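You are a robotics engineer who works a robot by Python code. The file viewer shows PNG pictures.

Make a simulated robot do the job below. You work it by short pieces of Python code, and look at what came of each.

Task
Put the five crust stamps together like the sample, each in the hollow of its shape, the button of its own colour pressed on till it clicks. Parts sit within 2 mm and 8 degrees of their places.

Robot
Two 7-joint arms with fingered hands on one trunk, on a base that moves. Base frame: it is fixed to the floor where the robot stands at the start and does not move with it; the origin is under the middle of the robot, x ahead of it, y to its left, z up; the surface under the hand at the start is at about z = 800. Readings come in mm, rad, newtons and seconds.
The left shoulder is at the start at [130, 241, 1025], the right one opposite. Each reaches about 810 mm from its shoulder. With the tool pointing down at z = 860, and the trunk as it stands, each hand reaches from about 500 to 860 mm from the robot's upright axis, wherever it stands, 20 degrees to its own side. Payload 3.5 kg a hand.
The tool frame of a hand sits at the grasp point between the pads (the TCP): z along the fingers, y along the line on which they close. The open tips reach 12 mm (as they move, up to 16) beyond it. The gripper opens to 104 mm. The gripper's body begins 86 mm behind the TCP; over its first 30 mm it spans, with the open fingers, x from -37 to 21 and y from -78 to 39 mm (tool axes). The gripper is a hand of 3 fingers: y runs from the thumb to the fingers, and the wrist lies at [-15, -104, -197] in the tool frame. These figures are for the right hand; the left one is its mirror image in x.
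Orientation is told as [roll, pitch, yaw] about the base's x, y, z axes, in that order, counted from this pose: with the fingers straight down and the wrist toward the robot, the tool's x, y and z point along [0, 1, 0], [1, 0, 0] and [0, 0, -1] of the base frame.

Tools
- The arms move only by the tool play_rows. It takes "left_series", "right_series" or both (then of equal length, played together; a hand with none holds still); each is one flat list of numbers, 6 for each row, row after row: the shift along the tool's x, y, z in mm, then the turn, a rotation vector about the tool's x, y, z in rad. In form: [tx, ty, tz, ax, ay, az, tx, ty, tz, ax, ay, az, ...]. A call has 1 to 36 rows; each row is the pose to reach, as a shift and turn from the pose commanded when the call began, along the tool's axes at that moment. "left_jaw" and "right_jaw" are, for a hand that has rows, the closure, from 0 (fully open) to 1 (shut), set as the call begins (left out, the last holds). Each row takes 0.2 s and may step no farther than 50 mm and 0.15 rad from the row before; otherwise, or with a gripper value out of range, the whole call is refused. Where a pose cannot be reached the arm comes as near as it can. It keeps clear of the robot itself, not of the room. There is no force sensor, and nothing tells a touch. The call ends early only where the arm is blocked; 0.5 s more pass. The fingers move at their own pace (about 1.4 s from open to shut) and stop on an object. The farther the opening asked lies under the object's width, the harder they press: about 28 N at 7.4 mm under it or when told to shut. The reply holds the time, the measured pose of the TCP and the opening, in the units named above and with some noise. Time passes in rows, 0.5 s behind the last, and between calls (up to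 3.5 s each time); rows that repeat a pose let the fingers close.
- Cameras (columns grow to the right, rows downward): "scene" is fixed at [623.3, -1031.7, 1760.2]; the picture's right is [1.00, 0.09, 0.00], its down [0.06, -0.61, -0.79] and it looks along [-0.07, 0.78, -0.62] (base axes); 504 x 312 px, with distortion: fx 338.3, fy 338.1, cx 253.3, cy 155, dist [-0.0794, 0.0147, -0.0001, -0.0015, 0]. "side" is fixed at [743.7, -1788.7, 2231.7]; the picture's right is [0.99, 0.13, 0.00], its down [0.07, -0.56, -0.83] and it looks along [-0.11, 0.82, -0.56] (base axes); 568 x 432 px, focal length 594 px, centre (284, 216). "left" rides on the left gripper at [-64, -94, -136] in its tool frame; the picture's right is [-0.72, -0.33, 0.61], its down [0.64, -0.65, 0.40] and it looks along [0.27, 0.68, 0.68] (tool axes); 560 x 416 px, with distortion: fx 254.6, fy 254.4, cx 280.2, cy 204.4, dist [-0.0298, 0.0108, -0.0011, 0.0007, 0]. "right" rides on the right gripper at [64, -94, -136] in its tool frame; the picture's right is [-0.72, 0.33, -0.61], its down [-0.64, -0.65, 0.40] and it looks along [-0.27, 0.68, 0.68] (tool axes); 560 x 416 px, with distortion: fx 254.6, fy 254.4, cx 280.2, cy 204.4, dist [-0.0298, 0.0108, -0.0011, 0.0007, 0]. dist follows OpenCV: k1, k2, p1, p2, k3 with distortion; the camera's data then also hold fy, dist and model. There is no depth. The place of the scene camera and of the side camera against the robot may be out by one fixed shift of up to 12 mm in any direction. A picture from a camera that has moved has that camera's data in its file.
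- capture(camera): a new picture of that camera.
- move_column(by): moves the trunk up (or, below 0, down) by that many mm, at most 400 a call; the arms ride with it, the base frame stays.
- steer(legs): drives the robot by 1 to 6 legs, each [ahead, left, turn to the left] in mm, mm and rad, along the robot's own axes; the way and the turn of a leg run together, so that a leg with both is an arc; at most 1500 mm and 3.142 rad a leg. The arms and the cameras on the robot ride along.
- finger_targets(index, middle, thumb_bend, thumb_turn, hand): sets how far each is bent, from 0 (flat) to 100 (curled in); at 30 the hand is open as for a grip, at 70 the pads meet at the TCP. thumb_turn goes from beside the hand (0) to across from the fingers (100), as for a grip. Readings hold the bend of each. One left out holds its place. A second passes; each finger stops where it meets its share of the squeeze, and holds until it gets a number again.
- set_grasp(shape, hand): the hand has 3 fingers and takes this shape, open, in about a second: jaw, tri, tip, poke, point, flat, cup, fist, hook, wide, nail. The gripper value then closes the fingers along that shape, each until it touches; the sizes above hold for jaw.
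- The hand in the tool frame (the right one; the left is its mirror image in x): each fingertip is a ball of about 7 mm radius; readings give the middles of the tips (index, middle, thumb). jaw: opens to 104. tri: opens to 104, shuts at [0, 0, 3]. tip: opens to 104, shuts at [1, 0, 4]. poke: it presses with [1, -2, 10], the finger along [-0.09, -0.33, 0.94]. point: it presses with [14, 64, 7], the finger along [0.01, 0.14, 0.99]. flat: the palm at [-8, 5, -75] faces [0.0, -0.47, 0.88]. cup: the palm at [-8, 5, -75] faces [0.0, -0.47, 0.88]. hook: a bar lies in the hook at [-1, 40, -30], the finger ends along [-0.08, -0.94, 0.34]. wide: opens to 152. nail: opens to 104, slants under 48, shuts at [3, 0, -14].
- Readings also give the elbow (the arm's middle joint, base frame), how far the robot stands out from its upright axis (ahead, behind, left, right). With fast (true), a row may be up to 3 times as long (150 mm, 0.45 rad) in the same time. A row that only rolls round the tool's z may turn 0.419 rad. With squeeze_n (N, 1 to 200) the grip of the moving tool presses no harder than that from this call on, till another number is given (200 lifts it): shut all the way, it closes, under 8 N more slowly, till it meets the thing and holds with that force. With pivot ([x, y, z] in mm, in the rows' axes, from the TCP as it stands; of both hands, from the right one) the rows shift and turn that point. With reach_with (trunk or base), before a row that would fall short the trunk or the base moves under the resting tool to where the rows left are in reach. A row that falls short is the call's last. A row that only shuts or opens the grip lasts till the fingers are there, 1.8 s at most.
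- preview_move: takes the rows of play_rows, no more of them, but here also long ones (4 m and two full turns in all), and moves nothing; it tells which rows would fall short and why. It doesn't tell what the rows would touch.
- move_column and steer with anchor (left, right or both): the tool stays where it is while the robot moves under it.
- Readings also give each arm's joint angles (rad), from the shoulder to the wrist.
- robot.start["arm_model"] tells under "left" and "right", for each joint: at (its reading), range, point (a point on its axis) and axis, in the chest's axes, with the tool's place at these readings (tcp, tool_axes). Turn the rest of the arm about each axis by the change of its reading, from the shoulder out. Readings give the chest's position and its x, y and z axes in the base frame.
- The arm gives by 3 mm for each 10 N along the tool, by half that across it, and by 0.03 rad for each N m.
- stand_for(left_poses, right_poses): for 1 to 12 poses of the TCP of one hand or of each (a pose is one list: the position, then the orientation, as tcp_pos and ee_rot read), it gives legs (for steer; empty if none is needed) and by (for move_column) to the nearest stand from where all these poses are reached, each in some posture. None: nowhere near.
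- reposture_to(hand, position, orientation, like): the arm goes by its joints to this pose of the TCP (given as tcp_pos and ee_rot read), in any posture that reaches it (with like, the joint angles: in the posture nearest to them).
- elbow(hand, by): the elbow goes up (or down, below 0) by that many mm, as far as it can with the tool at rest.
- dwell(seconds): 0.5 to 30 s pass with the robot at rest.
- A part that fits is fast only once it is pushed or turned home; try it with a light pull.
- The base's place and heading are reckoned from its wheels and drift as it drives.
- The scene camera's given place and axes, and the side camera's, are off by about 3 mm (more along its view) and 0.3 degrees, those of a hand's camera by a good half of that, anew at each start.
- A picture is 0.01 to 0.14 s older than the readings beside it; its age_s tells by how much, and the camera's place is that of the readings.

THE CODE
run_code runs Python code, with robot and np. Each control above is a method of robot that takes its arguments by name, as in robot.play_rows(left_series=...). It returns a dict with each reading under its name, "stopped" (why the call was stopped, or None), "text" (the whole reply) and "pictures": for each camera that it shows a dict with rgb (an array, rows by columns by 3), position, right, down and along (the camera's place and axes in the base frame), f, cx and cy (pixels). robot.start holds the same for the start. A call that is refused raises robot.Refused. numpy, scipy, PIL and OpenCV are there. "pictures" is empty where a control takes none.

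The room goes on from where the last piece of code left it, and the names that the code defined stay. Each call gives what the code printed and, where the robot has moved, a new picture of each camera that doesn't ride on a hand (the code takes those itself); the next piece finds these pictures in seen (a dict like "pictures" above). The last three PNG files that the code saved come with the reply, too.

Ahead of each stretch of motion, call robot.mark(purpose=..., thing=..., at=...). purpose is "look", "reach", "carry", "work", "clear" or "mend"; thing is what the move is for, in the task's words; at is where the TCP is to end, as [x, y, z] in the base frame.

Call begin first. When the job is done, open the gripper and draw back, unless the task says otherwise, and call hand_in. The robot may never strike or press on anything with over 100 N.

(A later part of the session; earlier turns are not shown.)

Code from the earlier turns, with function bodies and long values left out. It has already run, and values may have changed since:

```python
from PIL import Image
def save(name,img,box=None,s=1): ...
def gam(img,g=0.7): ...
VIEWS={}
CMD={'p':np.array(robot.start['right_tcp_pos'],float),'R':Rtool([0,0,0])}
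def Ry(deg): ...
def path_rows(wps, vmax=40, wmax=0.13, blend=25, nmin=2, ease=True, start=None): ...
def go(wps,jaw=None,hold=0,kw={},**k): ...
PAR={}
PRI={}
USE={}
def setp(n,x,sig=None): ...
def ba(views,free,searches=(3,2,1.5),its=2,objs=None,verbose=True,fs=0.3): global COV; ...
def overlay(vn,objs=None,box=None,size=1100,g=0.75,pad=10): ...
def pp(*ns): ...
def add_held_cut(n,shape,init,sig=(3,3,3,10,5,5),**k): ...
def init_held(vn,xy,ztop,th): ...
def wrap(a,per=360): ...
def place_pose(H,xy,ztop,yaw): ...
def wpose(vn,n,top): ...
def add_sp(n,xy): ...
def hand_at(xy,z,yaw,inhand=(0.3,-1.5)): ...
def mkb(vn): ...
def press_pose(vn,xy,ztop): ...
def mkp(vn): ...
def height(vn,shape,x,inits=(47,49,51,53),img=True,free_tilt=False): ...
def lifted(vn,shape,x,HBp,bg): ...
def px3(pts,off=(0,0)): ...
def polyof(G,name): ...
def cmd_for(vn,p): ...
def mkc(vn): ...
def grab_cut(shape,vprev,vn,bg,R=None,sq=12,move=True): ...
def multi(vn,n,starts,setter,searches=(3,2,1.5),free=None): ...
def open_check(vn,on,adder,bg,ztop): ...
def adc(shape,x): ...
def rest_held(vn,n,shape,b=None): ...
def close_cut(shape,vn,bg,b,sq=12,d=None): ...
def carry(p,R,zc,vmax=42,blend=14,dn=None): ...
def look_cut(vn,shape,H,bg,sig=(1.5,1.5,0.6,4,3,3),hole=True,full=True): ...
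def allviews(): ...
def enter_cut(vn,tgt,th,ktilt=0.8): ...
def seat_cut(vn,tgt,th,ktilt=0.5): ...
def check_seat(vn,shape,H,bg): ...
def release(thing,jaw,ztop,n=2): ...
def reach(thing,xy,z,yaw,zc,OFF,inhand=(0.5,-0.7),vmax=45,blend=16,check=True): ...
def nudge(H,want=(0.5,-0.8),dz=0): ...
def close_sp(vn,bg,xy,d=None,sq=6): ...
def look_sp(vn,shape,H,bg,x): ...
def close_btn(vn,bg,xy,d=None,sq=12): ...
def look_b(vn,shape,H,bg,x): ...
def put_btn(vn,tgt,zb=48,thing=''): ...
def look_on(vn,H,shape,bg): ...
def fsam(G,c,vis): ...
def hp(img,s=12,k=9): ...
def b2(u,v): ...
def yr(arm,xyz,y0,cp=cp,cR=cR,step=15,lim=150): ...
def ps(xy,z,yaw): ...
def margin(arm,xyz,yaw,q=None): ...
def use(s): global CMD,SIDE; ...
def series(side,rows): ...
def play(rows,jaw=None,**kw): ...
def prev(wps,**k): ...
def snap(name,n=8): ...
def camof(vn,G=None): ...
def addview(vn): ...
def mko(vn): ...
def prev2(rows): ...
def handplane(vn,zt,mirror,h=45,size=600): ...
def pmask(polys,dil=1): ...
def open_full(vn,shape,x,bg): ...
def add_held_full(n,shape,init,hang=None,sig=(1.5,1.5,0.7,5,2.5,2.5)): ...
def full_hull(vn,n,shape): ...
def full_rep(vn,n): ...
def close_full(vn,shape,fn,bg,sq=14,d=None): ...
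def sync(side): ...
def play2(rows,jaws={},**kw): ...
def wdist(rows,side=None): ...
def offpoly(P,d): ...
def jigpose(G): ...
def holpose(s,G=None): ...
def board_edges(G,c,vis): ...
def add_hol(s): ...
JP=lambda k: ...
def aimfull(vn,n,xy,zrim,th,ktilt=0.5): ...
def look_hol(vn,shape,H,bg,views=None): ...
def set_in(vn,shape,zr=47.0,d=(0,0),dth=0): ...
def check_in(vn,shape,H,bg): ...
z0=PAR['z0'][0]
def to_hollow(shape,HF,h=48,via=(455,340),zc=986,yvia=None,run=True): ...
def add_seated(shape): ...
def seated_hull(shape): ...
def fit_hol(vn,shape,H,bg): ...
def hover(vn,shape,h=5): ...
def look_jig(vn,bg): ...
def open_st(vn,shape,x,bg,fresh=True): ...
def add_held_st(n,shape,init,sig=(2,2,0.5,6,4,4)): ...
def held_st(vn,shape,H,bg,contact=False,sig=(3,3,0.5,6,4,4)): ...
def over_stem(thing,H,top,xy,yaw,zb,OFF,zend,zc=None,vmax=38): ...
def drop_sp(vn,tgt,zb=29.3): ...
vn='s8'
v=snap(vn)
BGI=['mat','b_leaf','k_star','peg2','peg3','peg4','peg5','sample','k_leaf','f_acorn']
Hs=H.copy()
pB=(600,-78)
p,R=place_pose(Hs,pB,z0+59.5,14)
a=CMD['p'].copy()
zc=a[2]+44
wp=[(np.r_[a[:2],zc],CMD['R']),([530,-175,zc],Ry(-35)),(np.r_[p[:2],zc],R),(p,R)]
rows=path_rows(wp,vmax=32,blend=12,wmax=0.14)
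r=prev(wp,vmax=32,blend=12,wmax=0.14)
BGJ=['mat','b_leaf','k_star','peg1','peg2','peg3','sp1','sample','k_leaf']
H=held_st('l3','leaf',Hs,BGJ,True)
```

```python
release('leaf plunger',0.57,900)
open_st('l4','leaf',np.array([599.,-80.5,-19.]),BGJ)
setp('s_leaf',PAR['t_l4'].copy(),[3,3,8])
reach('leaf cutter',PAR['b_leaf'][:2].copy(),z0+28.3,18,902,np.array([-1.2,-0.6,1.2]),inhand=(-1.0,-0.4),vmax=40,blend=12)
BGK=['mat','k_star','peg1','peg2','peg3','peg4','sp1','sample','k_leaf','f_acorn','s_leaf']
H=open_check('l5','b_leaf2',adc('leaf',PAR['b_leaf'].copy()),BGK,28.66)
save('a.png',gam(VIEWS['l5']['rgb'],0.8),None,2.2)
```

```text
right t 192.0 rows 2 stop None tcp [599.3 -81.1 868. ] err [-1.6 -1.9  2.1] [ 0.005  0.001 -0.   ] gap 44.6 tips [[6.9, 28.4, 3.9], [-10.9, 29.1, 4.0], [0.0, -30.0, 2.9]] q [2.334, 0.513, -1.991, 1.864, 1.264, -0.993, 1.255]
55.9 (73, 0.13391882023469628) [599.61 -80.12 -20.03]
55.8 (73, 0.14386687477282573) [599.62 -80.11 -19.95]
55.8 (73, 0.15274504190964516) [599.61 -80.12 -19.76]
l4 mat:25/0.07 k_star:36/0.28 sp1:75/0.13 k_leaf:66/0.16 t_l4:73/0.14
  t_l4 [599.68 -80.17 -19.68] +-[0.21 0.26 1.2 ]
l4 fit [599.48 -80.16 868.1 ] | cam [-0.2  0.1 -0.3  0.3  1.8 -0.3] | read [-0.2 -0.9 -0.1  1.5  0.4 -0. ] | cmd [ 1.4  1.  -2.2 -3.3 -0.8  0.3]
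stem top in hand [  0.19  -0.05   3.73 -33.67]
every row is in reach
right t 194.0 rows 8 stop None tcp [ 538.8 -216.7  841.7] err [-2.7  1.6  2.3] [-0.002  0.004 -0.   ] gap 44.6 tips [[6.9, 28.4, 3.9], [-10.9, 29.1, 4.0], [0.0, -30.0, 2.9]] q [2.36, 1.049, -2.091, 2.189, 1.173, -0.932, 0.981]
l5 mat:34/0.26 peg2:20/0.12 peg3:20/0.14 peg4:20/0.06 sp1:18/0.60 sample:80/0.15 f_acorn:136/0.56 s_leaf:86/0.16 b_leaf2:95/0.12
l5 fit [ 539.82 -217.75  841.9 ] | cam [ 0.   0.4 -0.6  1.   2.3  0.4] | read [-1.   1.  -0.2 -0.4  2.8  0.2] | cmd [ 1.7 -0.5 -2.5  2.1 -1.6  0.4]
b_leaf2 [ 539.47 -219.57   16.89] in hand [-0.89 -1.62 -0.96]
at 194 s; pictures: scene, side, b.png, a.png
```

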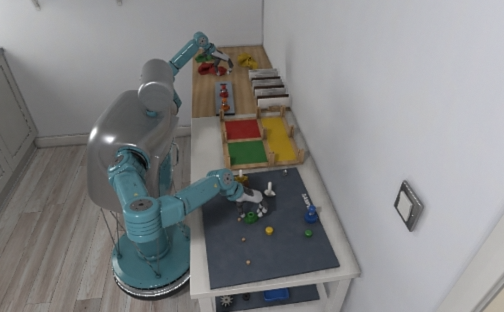

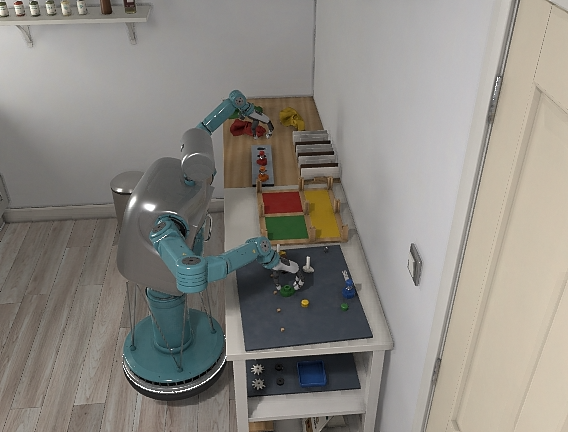

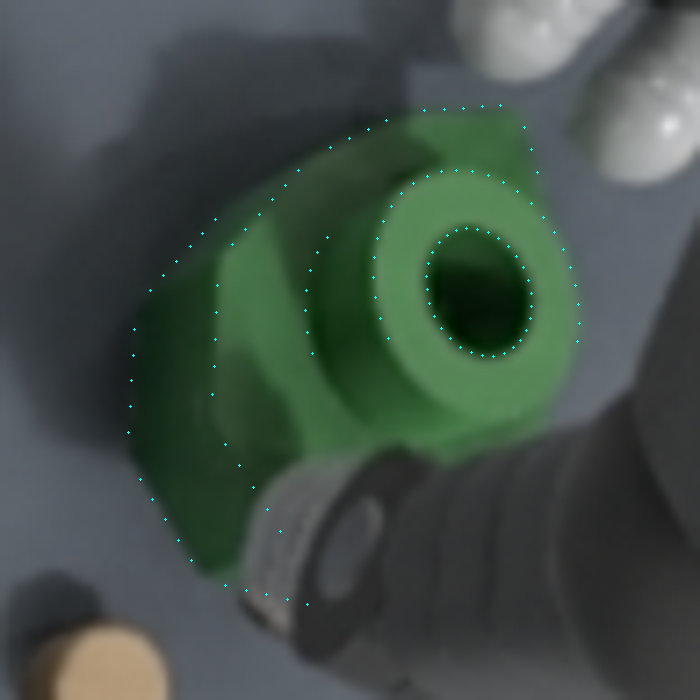

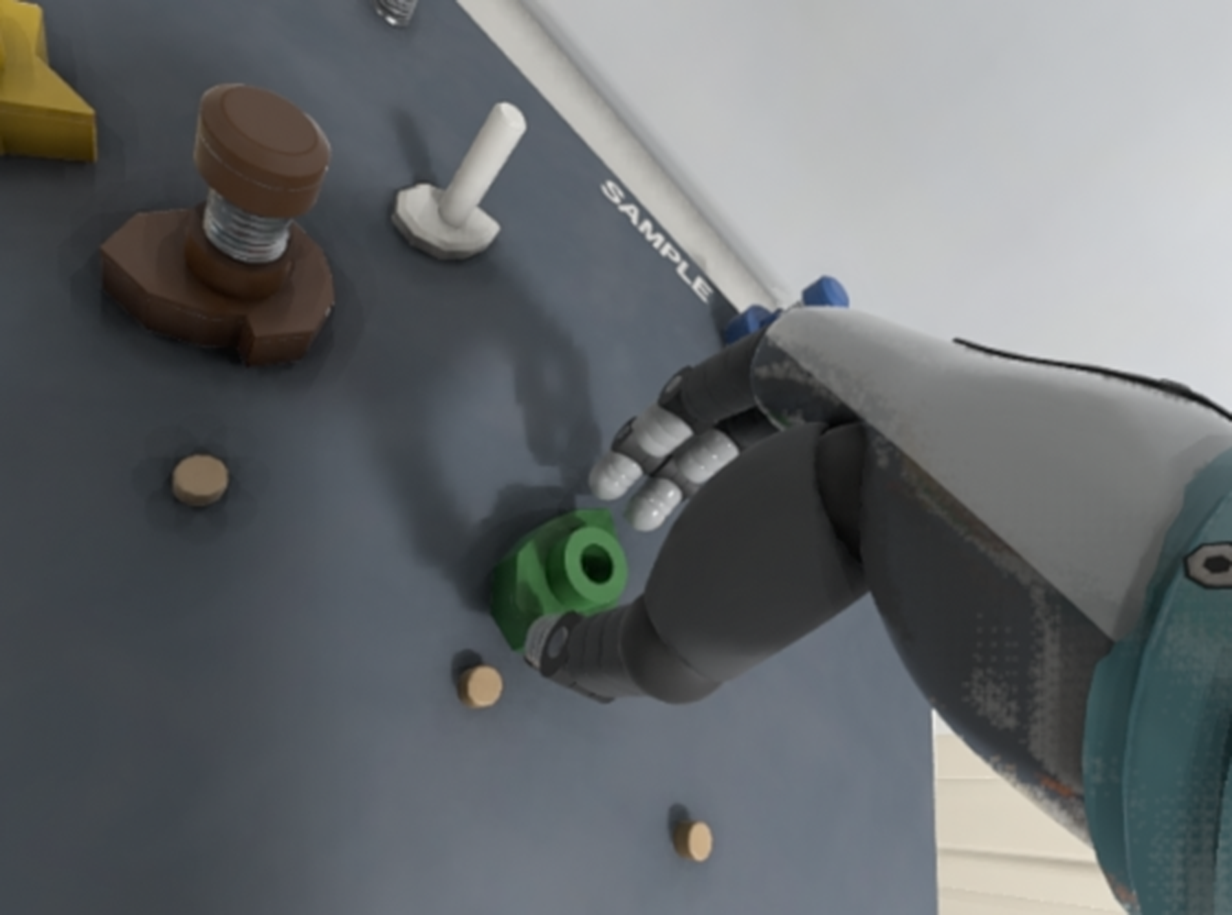

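```python
vs=['s3','s6','l4','l5']; USE['l4']=[('s_leaf' if o=='t_l4' else o) for o in USE['l4']]; USE['l5']=[o for o in USE['l5'] if o!='sp1']
PRI['f_acorn_b']=(np.array([0,0,51.3]),np.array([0.6,0.6,1]))
ba(vs,lambda k:k in('f_acorn','f_acorn_b','s_leaf','b_leaf2') or k[:2]=='v:' and k[2:] in vs,searches=(2.5,2,1.5)); pp('f_acorn','f_acorn_b','s_leaf','b_leaf2')
H=np.array(init_held('l5',PAR['b_leaf2'][:2],z0+28.66,0)); print(H)
Image.fromarray(overlay('l5',['f_acorn','s_leaf'],size=1000,pad=8)).save('a.png')
play([(CMD['p']+nudge(H,(-1.0,-0.2),-1.0),CMD['R'])])
H=close_cut('leaf','l6',BGK,PAR['b_leaf2'].copy(),sq=12); print(H)
```

```text
s3 mat:17/0.19 b_leaf:24/0.25 k_star:40/0.21 peg1:20/0.08 peg2:20/0.10 sample:36/0.13 k_leaf:82/0.12 f_acorn:149/0.20 H_s3:84/0.23 s_star:38/0.20
s6 mat:48/0.20 b_leaf:133/0.17 k_star:80/0.13 peg1:20/0.12 peg2:20/0.11 sample:122/0.24 k_leaf:81/0.13 f_acorn:165/0.20 sp5b:62/0.12
l4 mat:25/0.05 k_star:36/0.29 sp1:75/0.17 k_leaf:66/0.17 s_leaf:73/0.14
l5 mat:34/0.23 peg2:20/0.13 peg3:20/0.11 peg4:20/0.05 sample:80/0.15 f_acorn:137/0.36 s_leaf:87/0.08 b_leaf2:96/0.13
  f_acorn [507.93 -89.73 157.64] +-[0.1  0.1  0.45]
  f_acorn_b [-0.12 -0.49 51.25] +-[0.11 0.11 0.1 ]
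  s_leaf [599.83 -79.86 -19.36] +-[0.14 0.12 0.77]
  b_leaf2 [ 539.54 -219.54   16.91] +-[0.1  0.1  0.86]
[ -0.8250598   -1.66131383  -1.06273509 -18.00462492   0.           0.        ]
right t 194.7 rows 1 stop None tcp [ 539.9 -219.3  840.4] err [-2.2  0.3  2. ] [-0.003  0.004 -0.   ] gap 44.6 tips [[6.9, 28.4, 3.9], [-10.9, 29.1, 4.0], [0.0, -30.0, 2.9]] q [2.356, 1.052, -2.091, 2.183, 1.171, -0.929, 0.974]
right t 196.4 rows 1 stop None tcp [ 540.1 -219.3  840.9] err [-2.   0.3  2.5] [ 0.     0.003 -0.001] gap 18.8 tips [[5.5, 18.7, 3.6], [-10.7, 10.3, 4.3], [-0.2, -20.4, 2.9]] q [2.356, 1.052, -2.091, 2.183, 1.171, -0.929, 0.974]
38.0 (62, 0.1625440517815065) [ 539.94 -219.02   14.27]
37.9 (62, 0.15695007404383435) [ 539.94 -219.01   14.25]
37.3 (62, 0.1734120449567936) [ 539.95 -219.     14.76]
moved [ 0.4   0.52 -2.64] in hand [-1.02  1.19  0.19 -3.72  0.03 -0.13]
l6 fit [ 541.28 -219.83  840.76] | cam [ 0.   0.8  0.8 -0.9  2.1 -0.1] | read [-1.2  0.5  0.1  1.1  1.2 -1. ] | cmd [ 0.8  0.2 -2.4  1.1 -2.   0.2]
[-1.02444236  1.18952778  0.18704325 -3.72062299  0.02599564 -0.12689984]
at 196 s; pictures: scene, side, a.png, b.png
```

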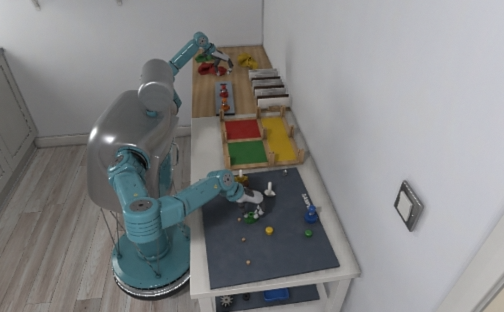

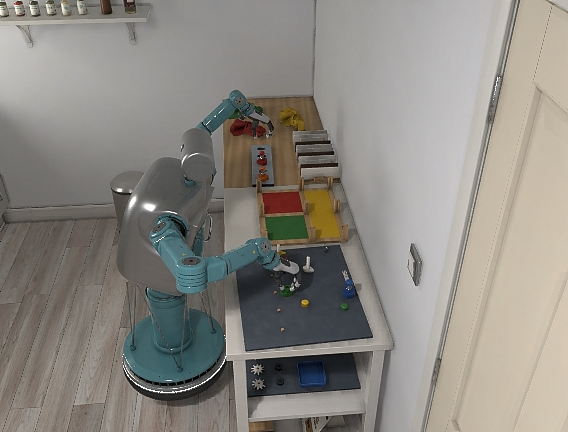

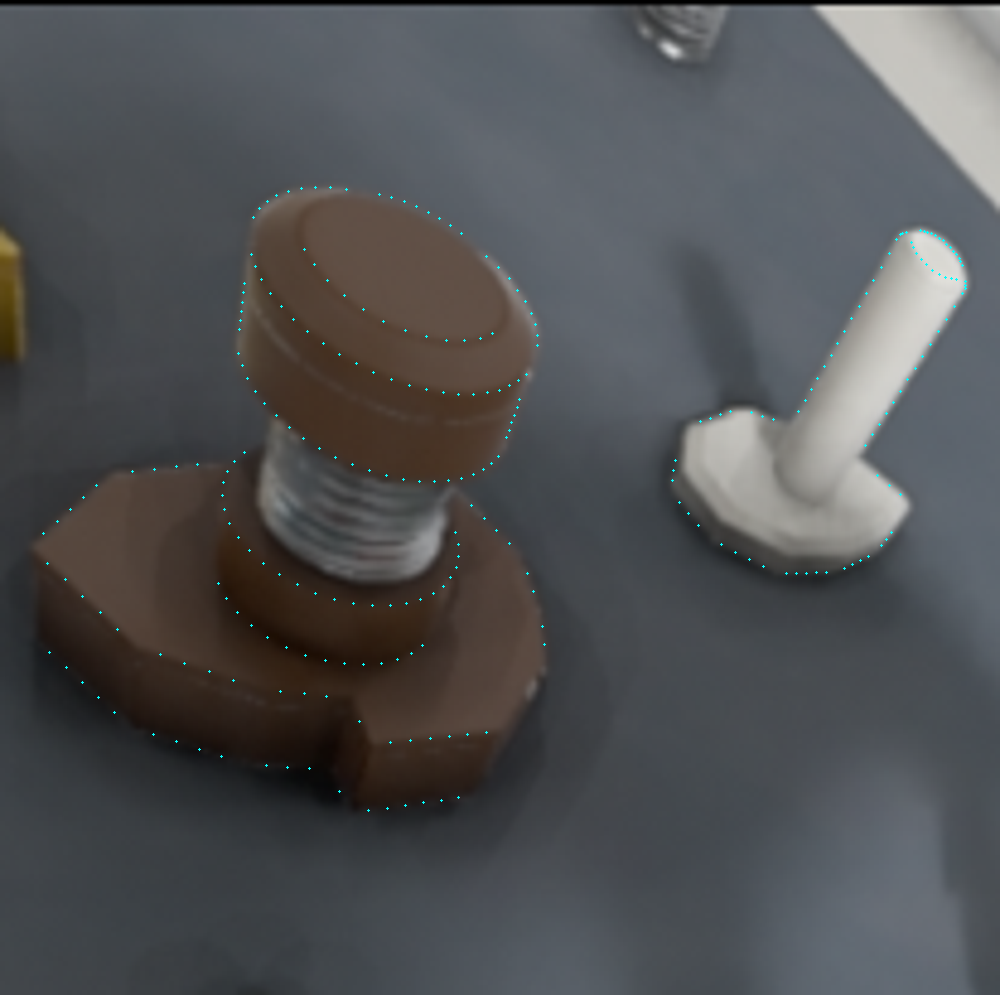

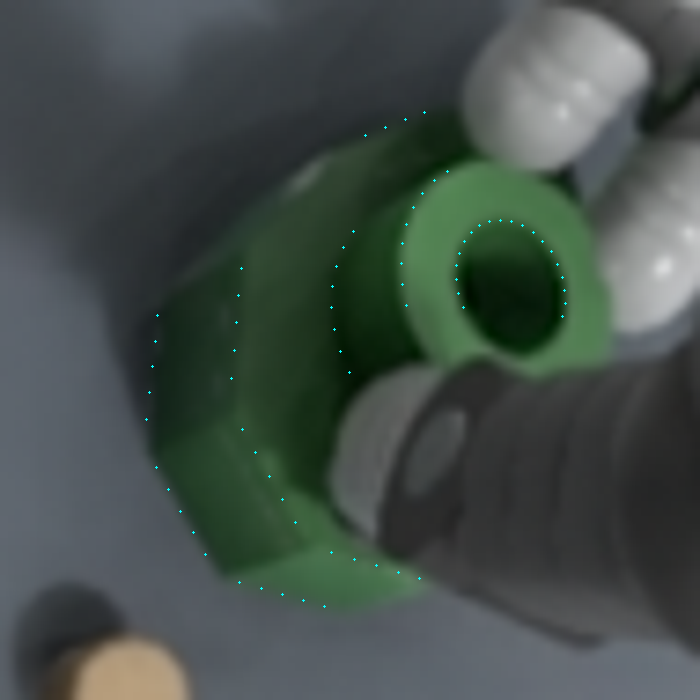

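```python
s=PAR['s_leaf'].copy()
robot.mark(purpose='carry',thing='leaf cutter',at=[float(s[0]),float(s[1]),float(z0+28)])
a=CMD['p'].copy()
play([(a+[0,0,1.5],CMD['R']),(a+[0,0,5],CMD['R'])],jaw=1.0,squeeze_n=14)
vn='l7'; v=snap(vn); addview(vn); mkc(vn); n='H_'+vn; add_held_cut(n,'leaf',H,sig=(2,2,1,6,3,3)); USE[vn]=BGK+[n]
ba([vn],lambda k:k=='v:'+vn,objs=BGK,searches=(4,3,2),verbose=False)
multi(vn,n,[np.array(H)+[dx,dy,0,0,0,0] for dx,dy in((0,0),(1.5,0),(-1.5,0),(0,1.5),(0,-1.5))],lambda x: PAR.__setitem__(n,np.array(x,float)))
print(wpose(vn,n,28.66)[::2]); Image.fromarray(overlay(vn,[n],size=700,pad=14)).save('b.png'); H=PAR[n].copy()
```

```text
right t 197.1 rows 2 stop None tcp [ 541.6 -219.6  844.5] err [-0.5 -0.   1.1] [-0.003  0.003 -0.   ] gap 17.9 tips [[6.0, 16.5, 3.0], [-11.3, 13.3, 2.8], [0.1, -16.5, 3.7]] q [2.365, 1.052, -2.086, 2.183, 1.187, -0.935, 0.965]
36.4 (57, 0.1586441353222421) [ 1.34  0.99  1.11 -6.34 -0.98  0.45]
33.5 (52, 0.3167394679818212) [ 1.14  1.09  1.26 -5.43 -0.77  1.18]
23.4 (47, 0.38082594631232597) [ 0.63  1.39  1.61 -6.51  0.92  3.54]
(array([ 541.93593724, -218.92420535,  817.56812461]), np.float64(11.64271414346133))
at 197 s; pictures: scene, side, b.png
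```

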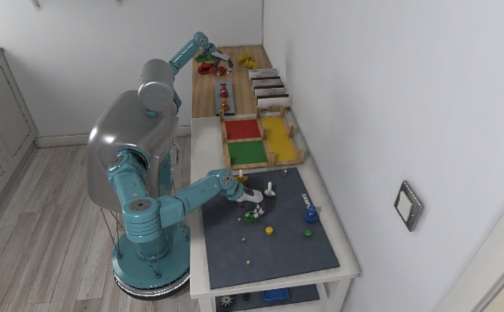

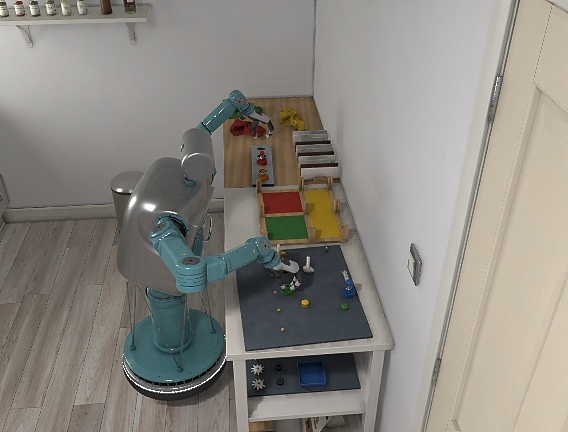

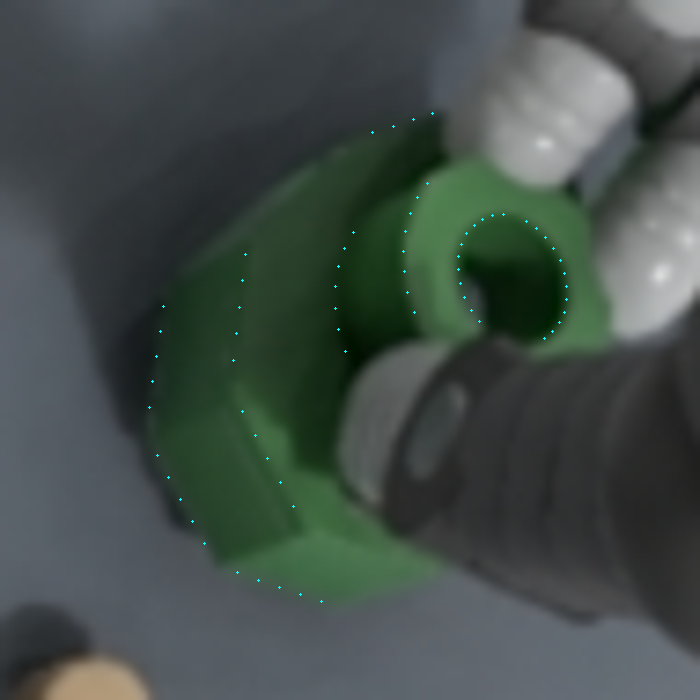

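```python
H[2]=0.7
yaw=wrap(s[2]-H[3]); print(yaw)
over_stem('leaf cutter',H,28.66,s[:2],yaw,65,np.array([-1.3,-0.5,1.5]),z0+28,zc=z0+28+70,vmax=40)
BGM=['mat','k_star','peg1','peg2','peg3','peg4','sp1','sample','k_leaf','f_acorn']
look_cut('l8','leaf',H,BGM)
```

```text
-13.01751334941622
every row is in reach
321.0
right t 199.2 rows 8 stop None tcp [599.4 -82.4 903.9] err [-0.2 -2.4  0.2] [-0.001 -0.003 -0.004] gap 16.3 tips [[6.3, 16.0, 4.1], [-11.3, 13.2, 4.0], [0.1, -16.5, 3.7]] q [2.416, 0.365, -1.974, 1.791, 1.354, -1.304, 1.677]
42.6 (58, 0.11727034105853017) [ 1.49  0.68  0.59 -4.21 -0.74  1.13]
42.5 (58, 0.11780019117181825) [ 1.5   0.68  0.59 -4.2  -0.75  1.15]
42.5 (58, 0.11734418113829996) [ 1.49  0.68  0.59 -4.21 -0.73  1.12]
l8 mat:41/0.07 k_star:81/0.11 peg4:8/0.28 sp1:74/0.27 f_acorn:70/0.42 H_l8:57/0.11 t_l8:25/0.16
  H_l8 [ 1.5   0.68  0.58 -4.2  -0.75  1.16] +-[0.32 0.2  0.44 1.1  0.55 0.68]
  s_leaf [599.83 -79.86 -19.36] 
  t_l8 [599.98 -80.34 -19.58] +-[0.23 0.19 1.44]
l8 fit [599.44 -81.63 904.2 ] | cam [ 0.2  1.2  0.1  0.7 -1.   1.3] | read [-0.  -0.8 -0.3 -1.  -2.8 -1.5] | cmd [ 0.2  1.6 -0.5 -0.3  0.1  2.3]
bottom [600.41 -81.53 876.13] ceiling [600.7  -81.42 889.13] top [601.04 -81.31 904.13] -17.4 over mat 63.8
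at 199 s; pictures: scene, side, b.png, a.png
```

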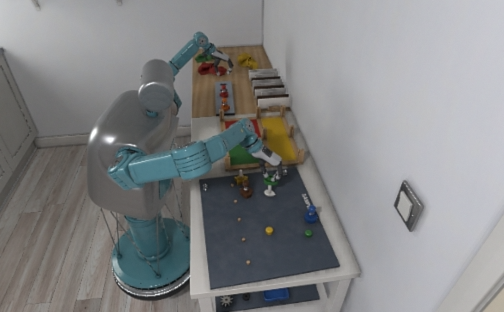

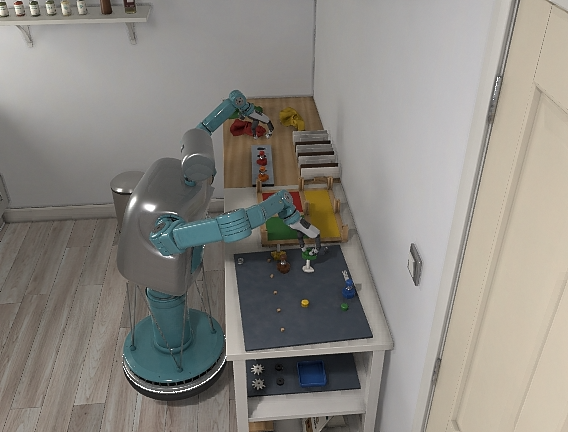

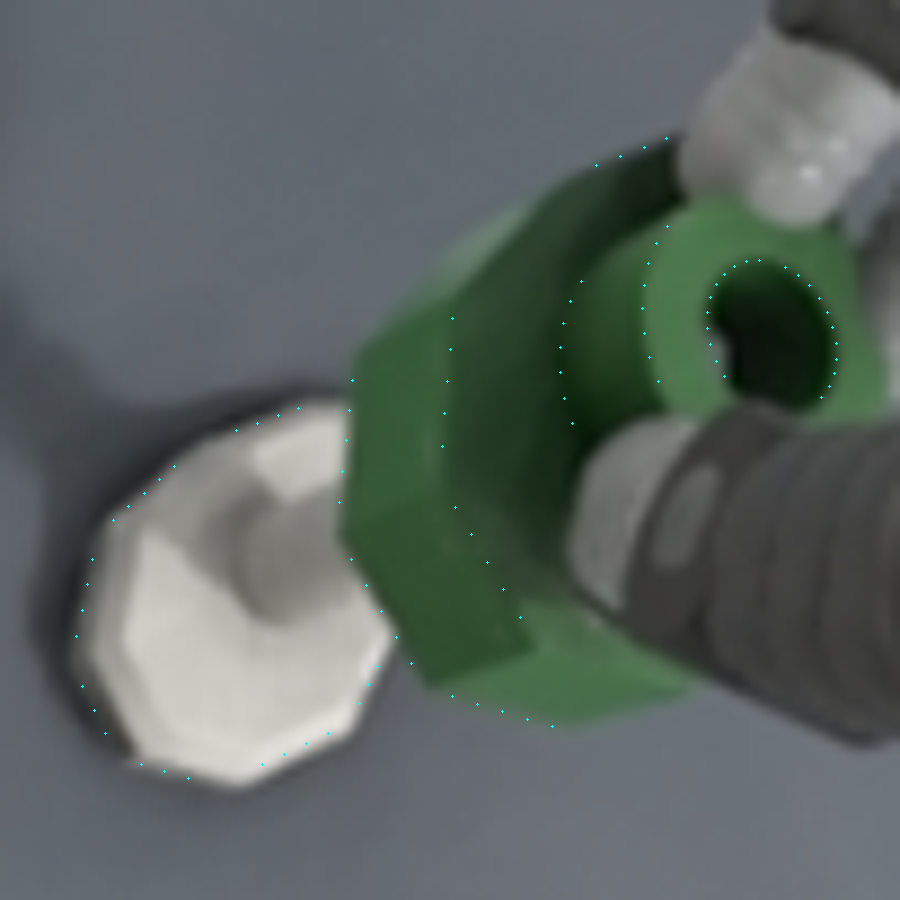

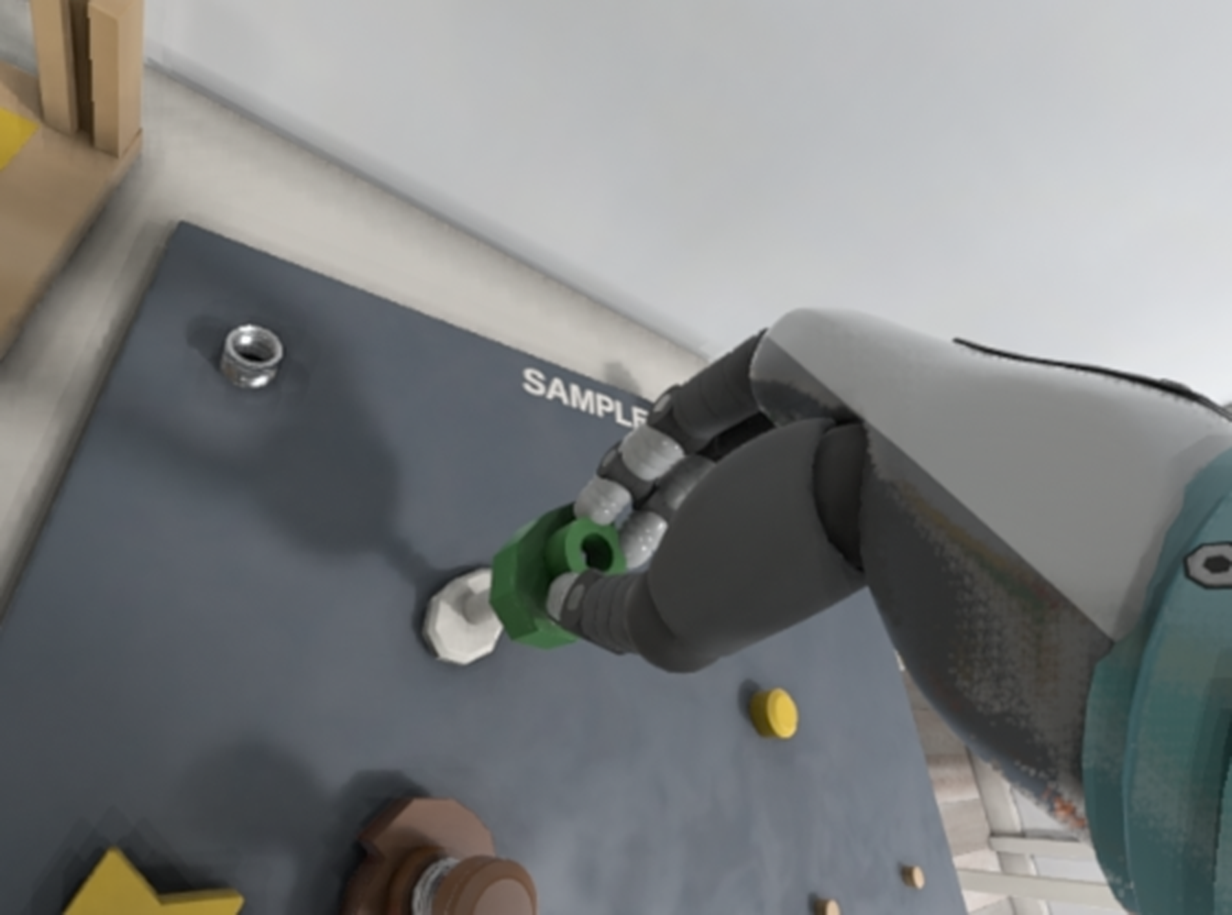

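```python
enter_cut('l8',np.array([599.9,-80.1]),-19.4)
look_cut('l9','leaf',PAR['H_l8'].copy(),BGM,hole=False)
```

```text
right t 200.4 rows 4 stop None tcp [597.2 -80.5 876.9] err [-1.3 -1.8  1. ] [-0.005  0.001  0.004] gap 16.3 tips [[6.3, 16.0, 4.1], [-11.3, 13.2, 4.0], [0.1, -16.5, 3.7]] q [2.403, 0.34, -2.025, 1.824, 1.306, -1.285, 1.784]
24.3 (34, 0.09713115282675874) [ 1.26  0.58  0.54 -3.94 -0.25  0.52]
24.3 (34, 0.10847303077774312) [ 1.26  0.58  0.55 -3.93 -0.26  0.52]
24.3 (34, 0.10231500033232266) [ 1.26  0.58  0.54 -3.91 -0.26  0.51]
l9 mat:37/0.09 k_star:82/0.12 peg4:13/0.18 sp1:73/0.30 f_acorn:68/0.43 H_l9:34/0.09 t_l9:15/0.09
  H_l9 [ 1.26  0.58  0.54 -3.91 -0.25  0.52] +-[0.42 0.29 0.56 1.18 0.79 1.02]
  s_leaf [599.83 -79.86 -19.36] 
  t_l9 [599.84 -79.82 -20.16] +-[0.3  0.25 2.36]
l9 fit [597.5  -80.11 877.41] | cam [ 0.1  0.5 -0.1  1.3 -0.7  0.1] | read [-0.3 -0.4 -0.5 -1.5 -1.6  0.8] | cmd [ 1.   1.4 -1.5  3.7 -2.1 -2.9]
bottom [599.04 -79.87 849.31] ceiling [598.96 -79.88 862.31] top [598.86 -79.88 877.31] -18.8 over mat 37.0
at 200 s; pictures: scene, side, b.png, a.png
```

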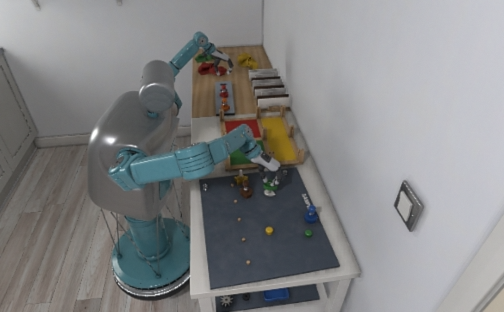

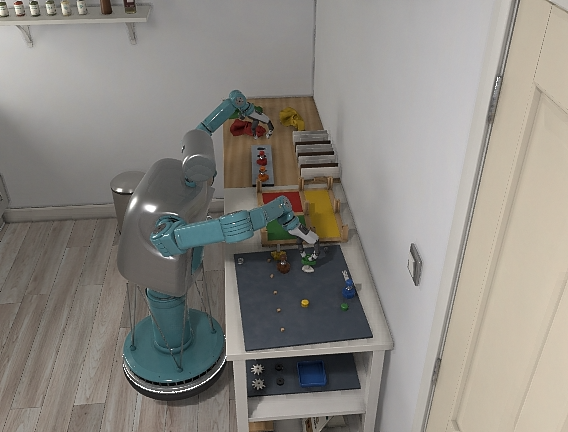

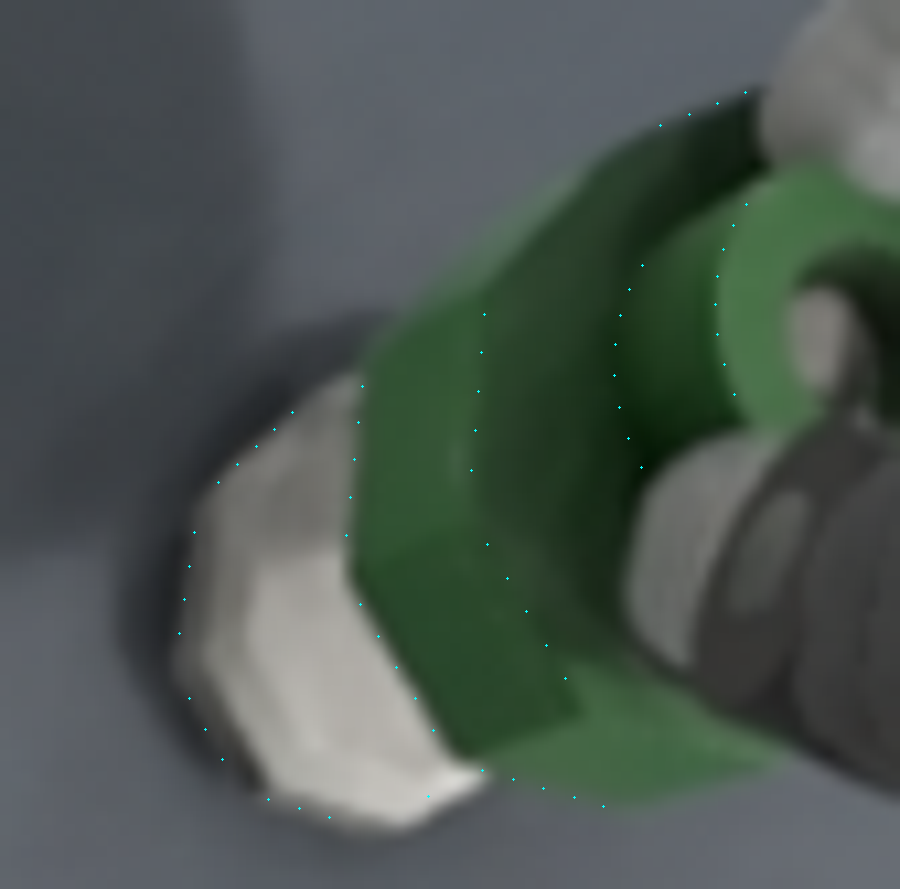

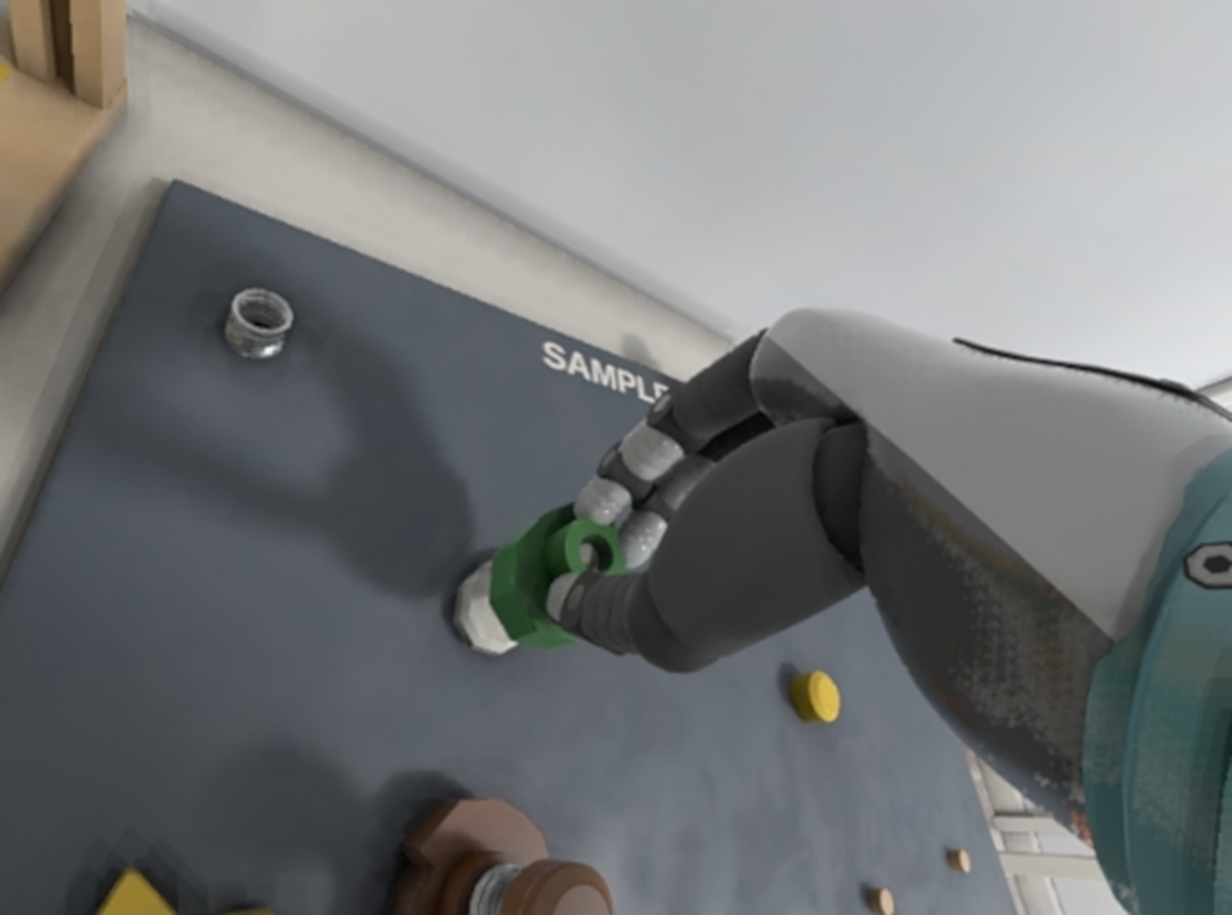

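```python
seat_cut('l9',np.array([599.7,-79.85]),-19.6)
XL=check_seat('l10','leaf',PAR['H_l9'].copy(),BGM); print(XL)
```

```text
right t 201.6 rows 5 stop None tcp [597.2 -81.6 840.8] err [-2.1 -2.9  2.4] [-0.004 -0.003  0.001] gap 16.3 tips [[6.3, 16.0, 4.1], [-11.3, 13.2, 4.0], [0.1, -16.5, 3.7]] q [2.33, 0.325, -2.056, 1.834, 1.222, -1.271, 1.862]
l10 mat:33/0.06 k_star:75/0.10 peg4:12/0.21 sp1:74/0.16 f_acorn:52/0.18 H_l10:29/0.13
  H_l10 [ 1.27  0.67  0.37 -4.   -0.27  0.56] +-[0.47 0.41 0.79 1.22 1.09 0.89]
l10 fit [597.8 -79.7 840.8] | cam [ 0.5 -0.5  0.4 -0.9 -0.3 -0.5] | read [-0.6 -1.9  0.  -1.8 -1.8 -0.5] | cmd [ 1.5  1.  -2.4  2.5  1.  -1.4]
bottom [599.35 -79.38 812.53] top [599.2  -79.4  840.53] -19.8 over mat 0.2
[599.3502     -79.37519626 -19.78618653]
at 202 s; pictures: scene, side, b.png
```

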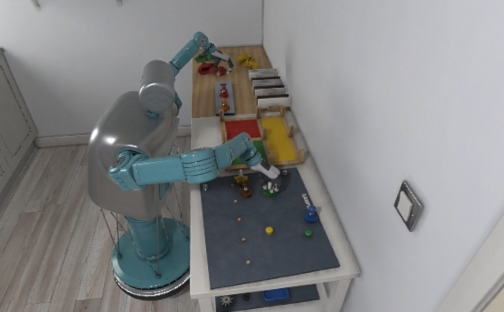

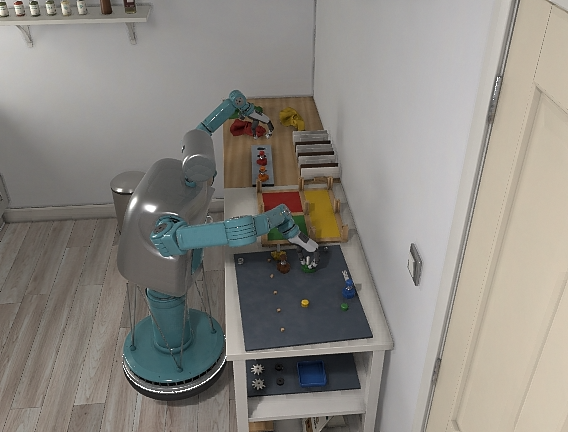

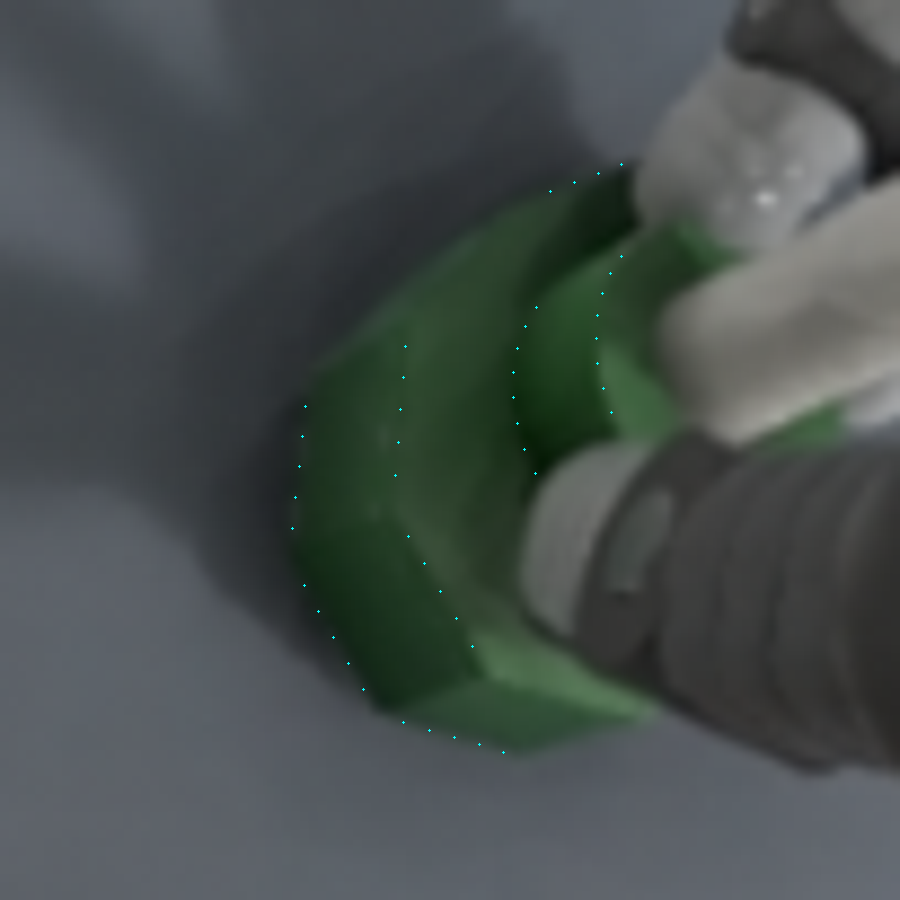

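```python
release('leaf cutter',0.63,895)
reach('spring',PAR['sp1'].copy(),z0+15.6,12,897,np.array([-1.3,-0.8,1.0]),inhand=(-1.2,0.5),vmax=40,blend=12)
BGN=['mat','sample','k_leaf','k_star']
H=open_check('l11','sp1b',lambda on:add_sp(on,PAR['sp1'].copy()),BGN,PAR['dsp'][0])
save('a.png',gam(VIEWS['l11']['rgb'],0.8),None,2.2)
```

```text
right t 203.2 rows 2 stop None tcp [597.3 -81.4 840.8] err [-2.  -2.7  2.4] [-0.004 -0.003  0.001] gap 38.1 tips [[6.1, 26.6, 4.0], [-10.7, 26.4, 4.1], [0.4, -26.9, 2.4]] q [2.33, 0.325, -2.056, 1.833, 1.222, -1.271, 1.862]
every row is in reach
right t 205.5 rows 9 stop None tcp [658.8  37.2 826.4] err [-0.8 -3.  -0.5] [-0.002 -0.001 -0.   ] gap 38.2 tips [[6.1, 26.6, 4.0], [-10.7, 26.4, 4.1], [0.4, -26.9, 2.4]] q [2.133, 0.068, -1.962, 1.319, 1.292, -0.972, 1.222]
l11 mat:10/0.26 sample:58/0.19 k_leaf:48/0.14 sp1b:61/0.20
l11 fit [658.53  38.48 826.02] | cam [-0.2  1.4  0.9  1.6  0.6 -0.3] | read [ 0.3 -1.3  0.4 -2.2 -1.6 -2.7] | cmd [ 1.1  1.7  0.9 -0.4 -0.2 -2.3]
sp1b [656.96  40.01] in hand [-1.21  1.84  4.62]
at 205 s; pictures: scene, side, b.png, a.png
```

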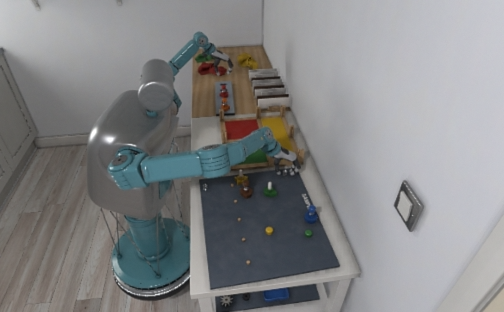

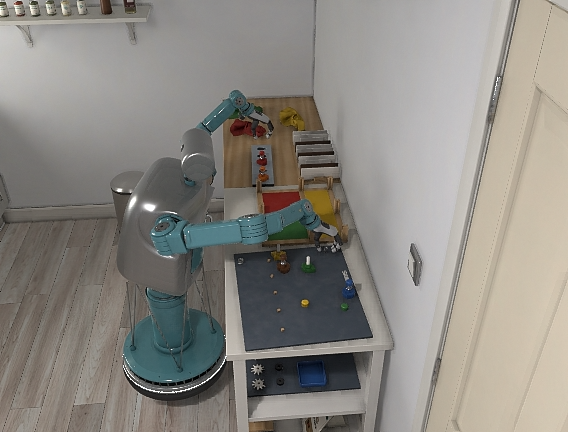

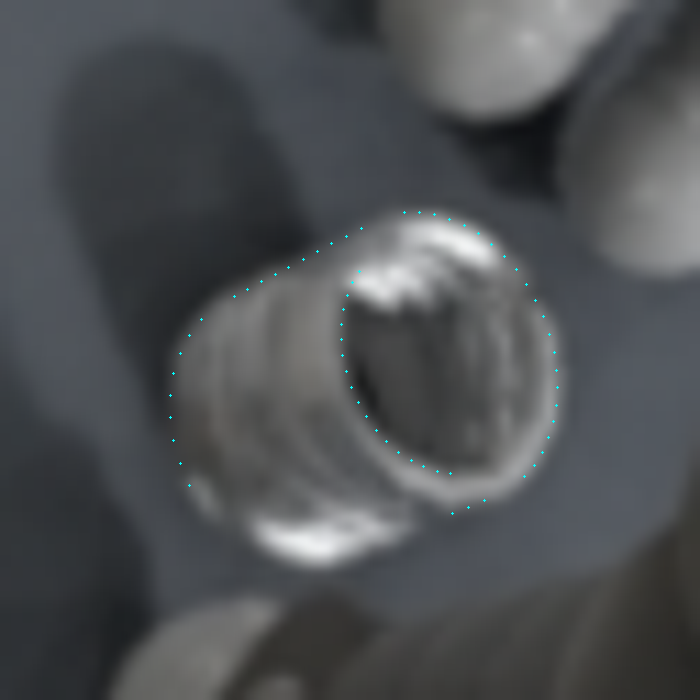

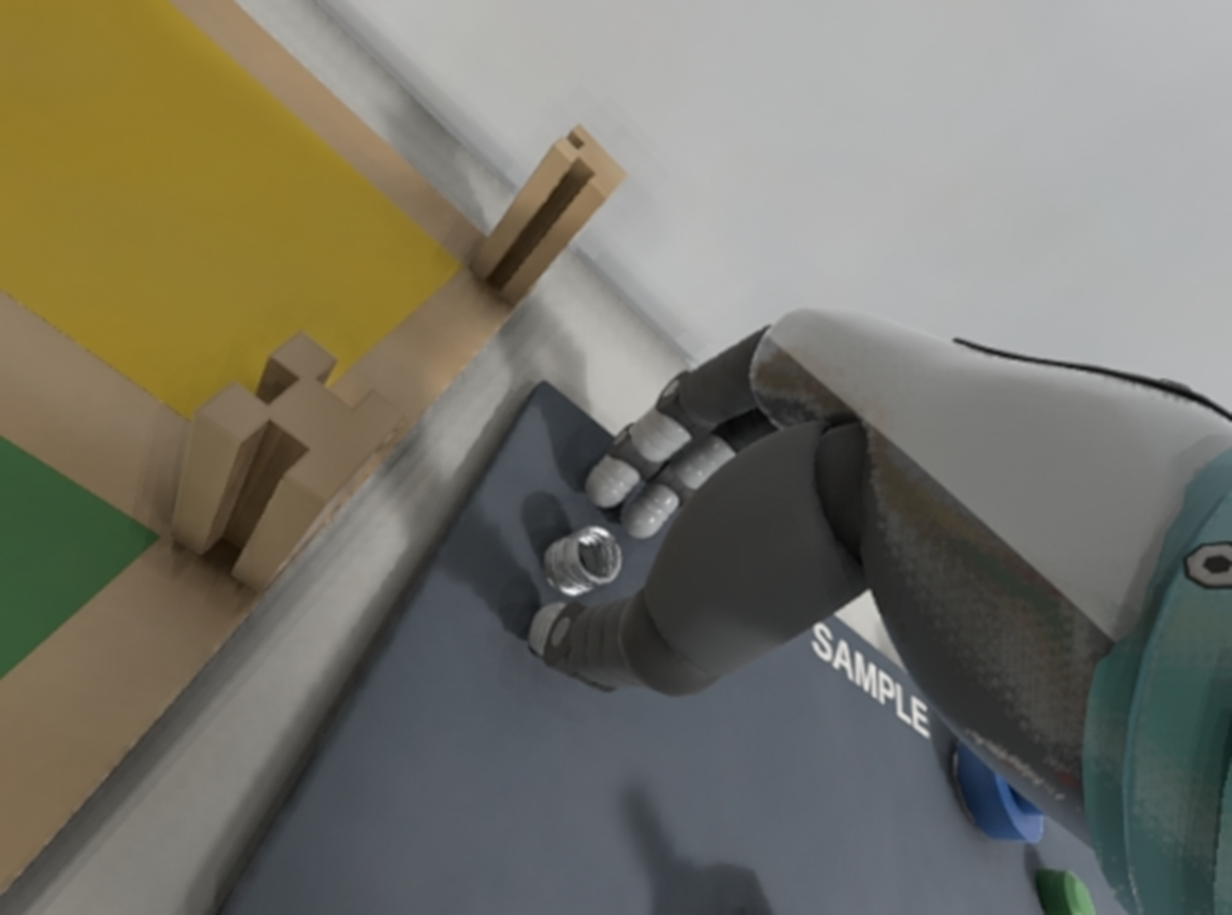

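```python
play([(CMD['p']+nudge(H,(-1.2,0.3),1.6),CMD['R'])])
H=open_check('l12','sp1c',lambda on:add_sp(on,PAR['sp1b'].copy()),BGN,PAR['dsp'][0])
```

```text
right t 205.9 rows 1 stop None tcp [658.9  40.8 828.7] err [-0.4 -0.9  0.2] [-0.002 -0.001 -0.   ] gap 38.2 tips [[6.1, 26.6, 4.0], [-10.7, 26.4, 4.1], [0.4, -26.9, 2.4]] q [2.136, 0.063, -1.957, 1.314, 1.297, -0.977, 1.216]
l12 mat:12/0.36 sample:65/0.26 k_leaf:48/0.20 sp1c:56/0.14
l12 fit [658.62  40.66 828.59] | cam [0.1 0.6 0.8 0.2 1.3 0.2] | read [ 0.3  0.1  0.1 -1.4 -1.8 -1.9] | cmd [ 0.7  1.  -0.1  0.3 -0.4 -1.5]
sp1c [657.02  40.05] in hand [-1.7  -0.26  2.05]
at 206 s; pictures: scene, side, b.png
```

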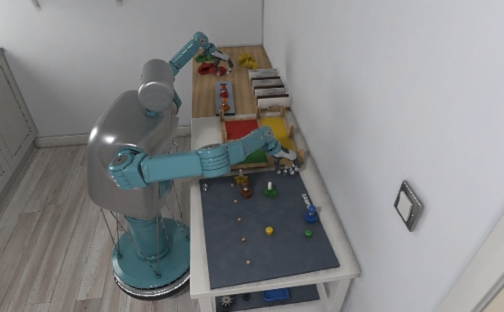

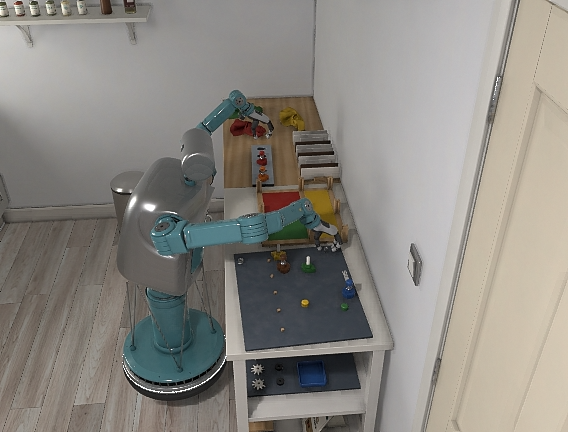

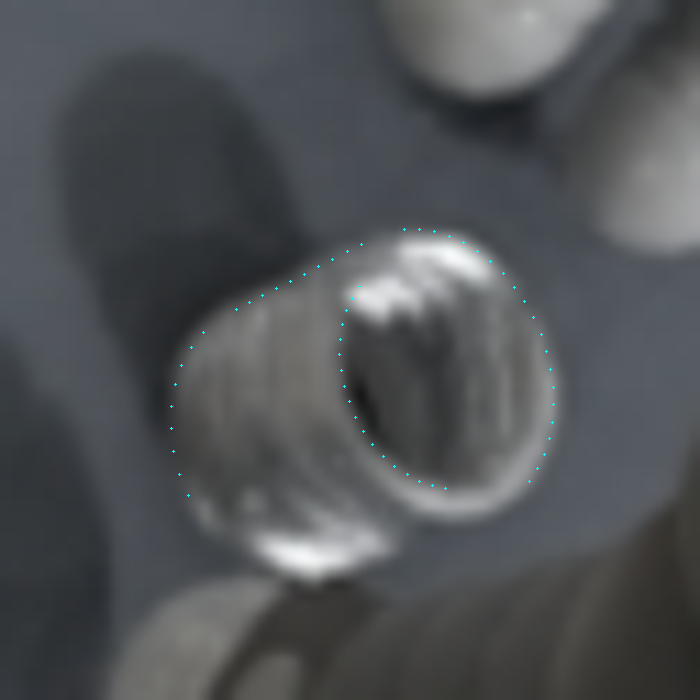

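```python
H=close_sp('l13',BGN,PAR['sp1c'].copy())
```

```text
right t 207.8 rows 1 stop None tcp [659.   40.7 828.5] err [-0.3 -1.   0. ] [-0.002 -0.001 -0.   ] gap 9.8 tips [[5.5, 13.6, 3.8], [-11.4, 9.6, 4.1], [-0.3, -14.2, 2.9]] q [2.136, 0.063, -1.957, 1.314, 1.297, -0.977, 1.216]
29.1 (37, 0.11582267756267715) [659.29  40.59]
29.0 (36, 0.12748696901530562) [659.29  40.58]
14.4 (32, 0.427022263205887) [656.58  41.42]
in hand [  0.59  -0.1    2.19 -12.08   0.     0.  ]
l13 fit [658.69  40.57 828.45] | cam [0.1 0.6 0.9 0.2 1.1 0. ] | read [ 0.3  0.1  0.  -1.3 -1.8 -1.8] | cmd [ 0.6  1.1  0.   0.4 -0.4 -1.4]
at 208 s; pictures: scene, side, c.png
```

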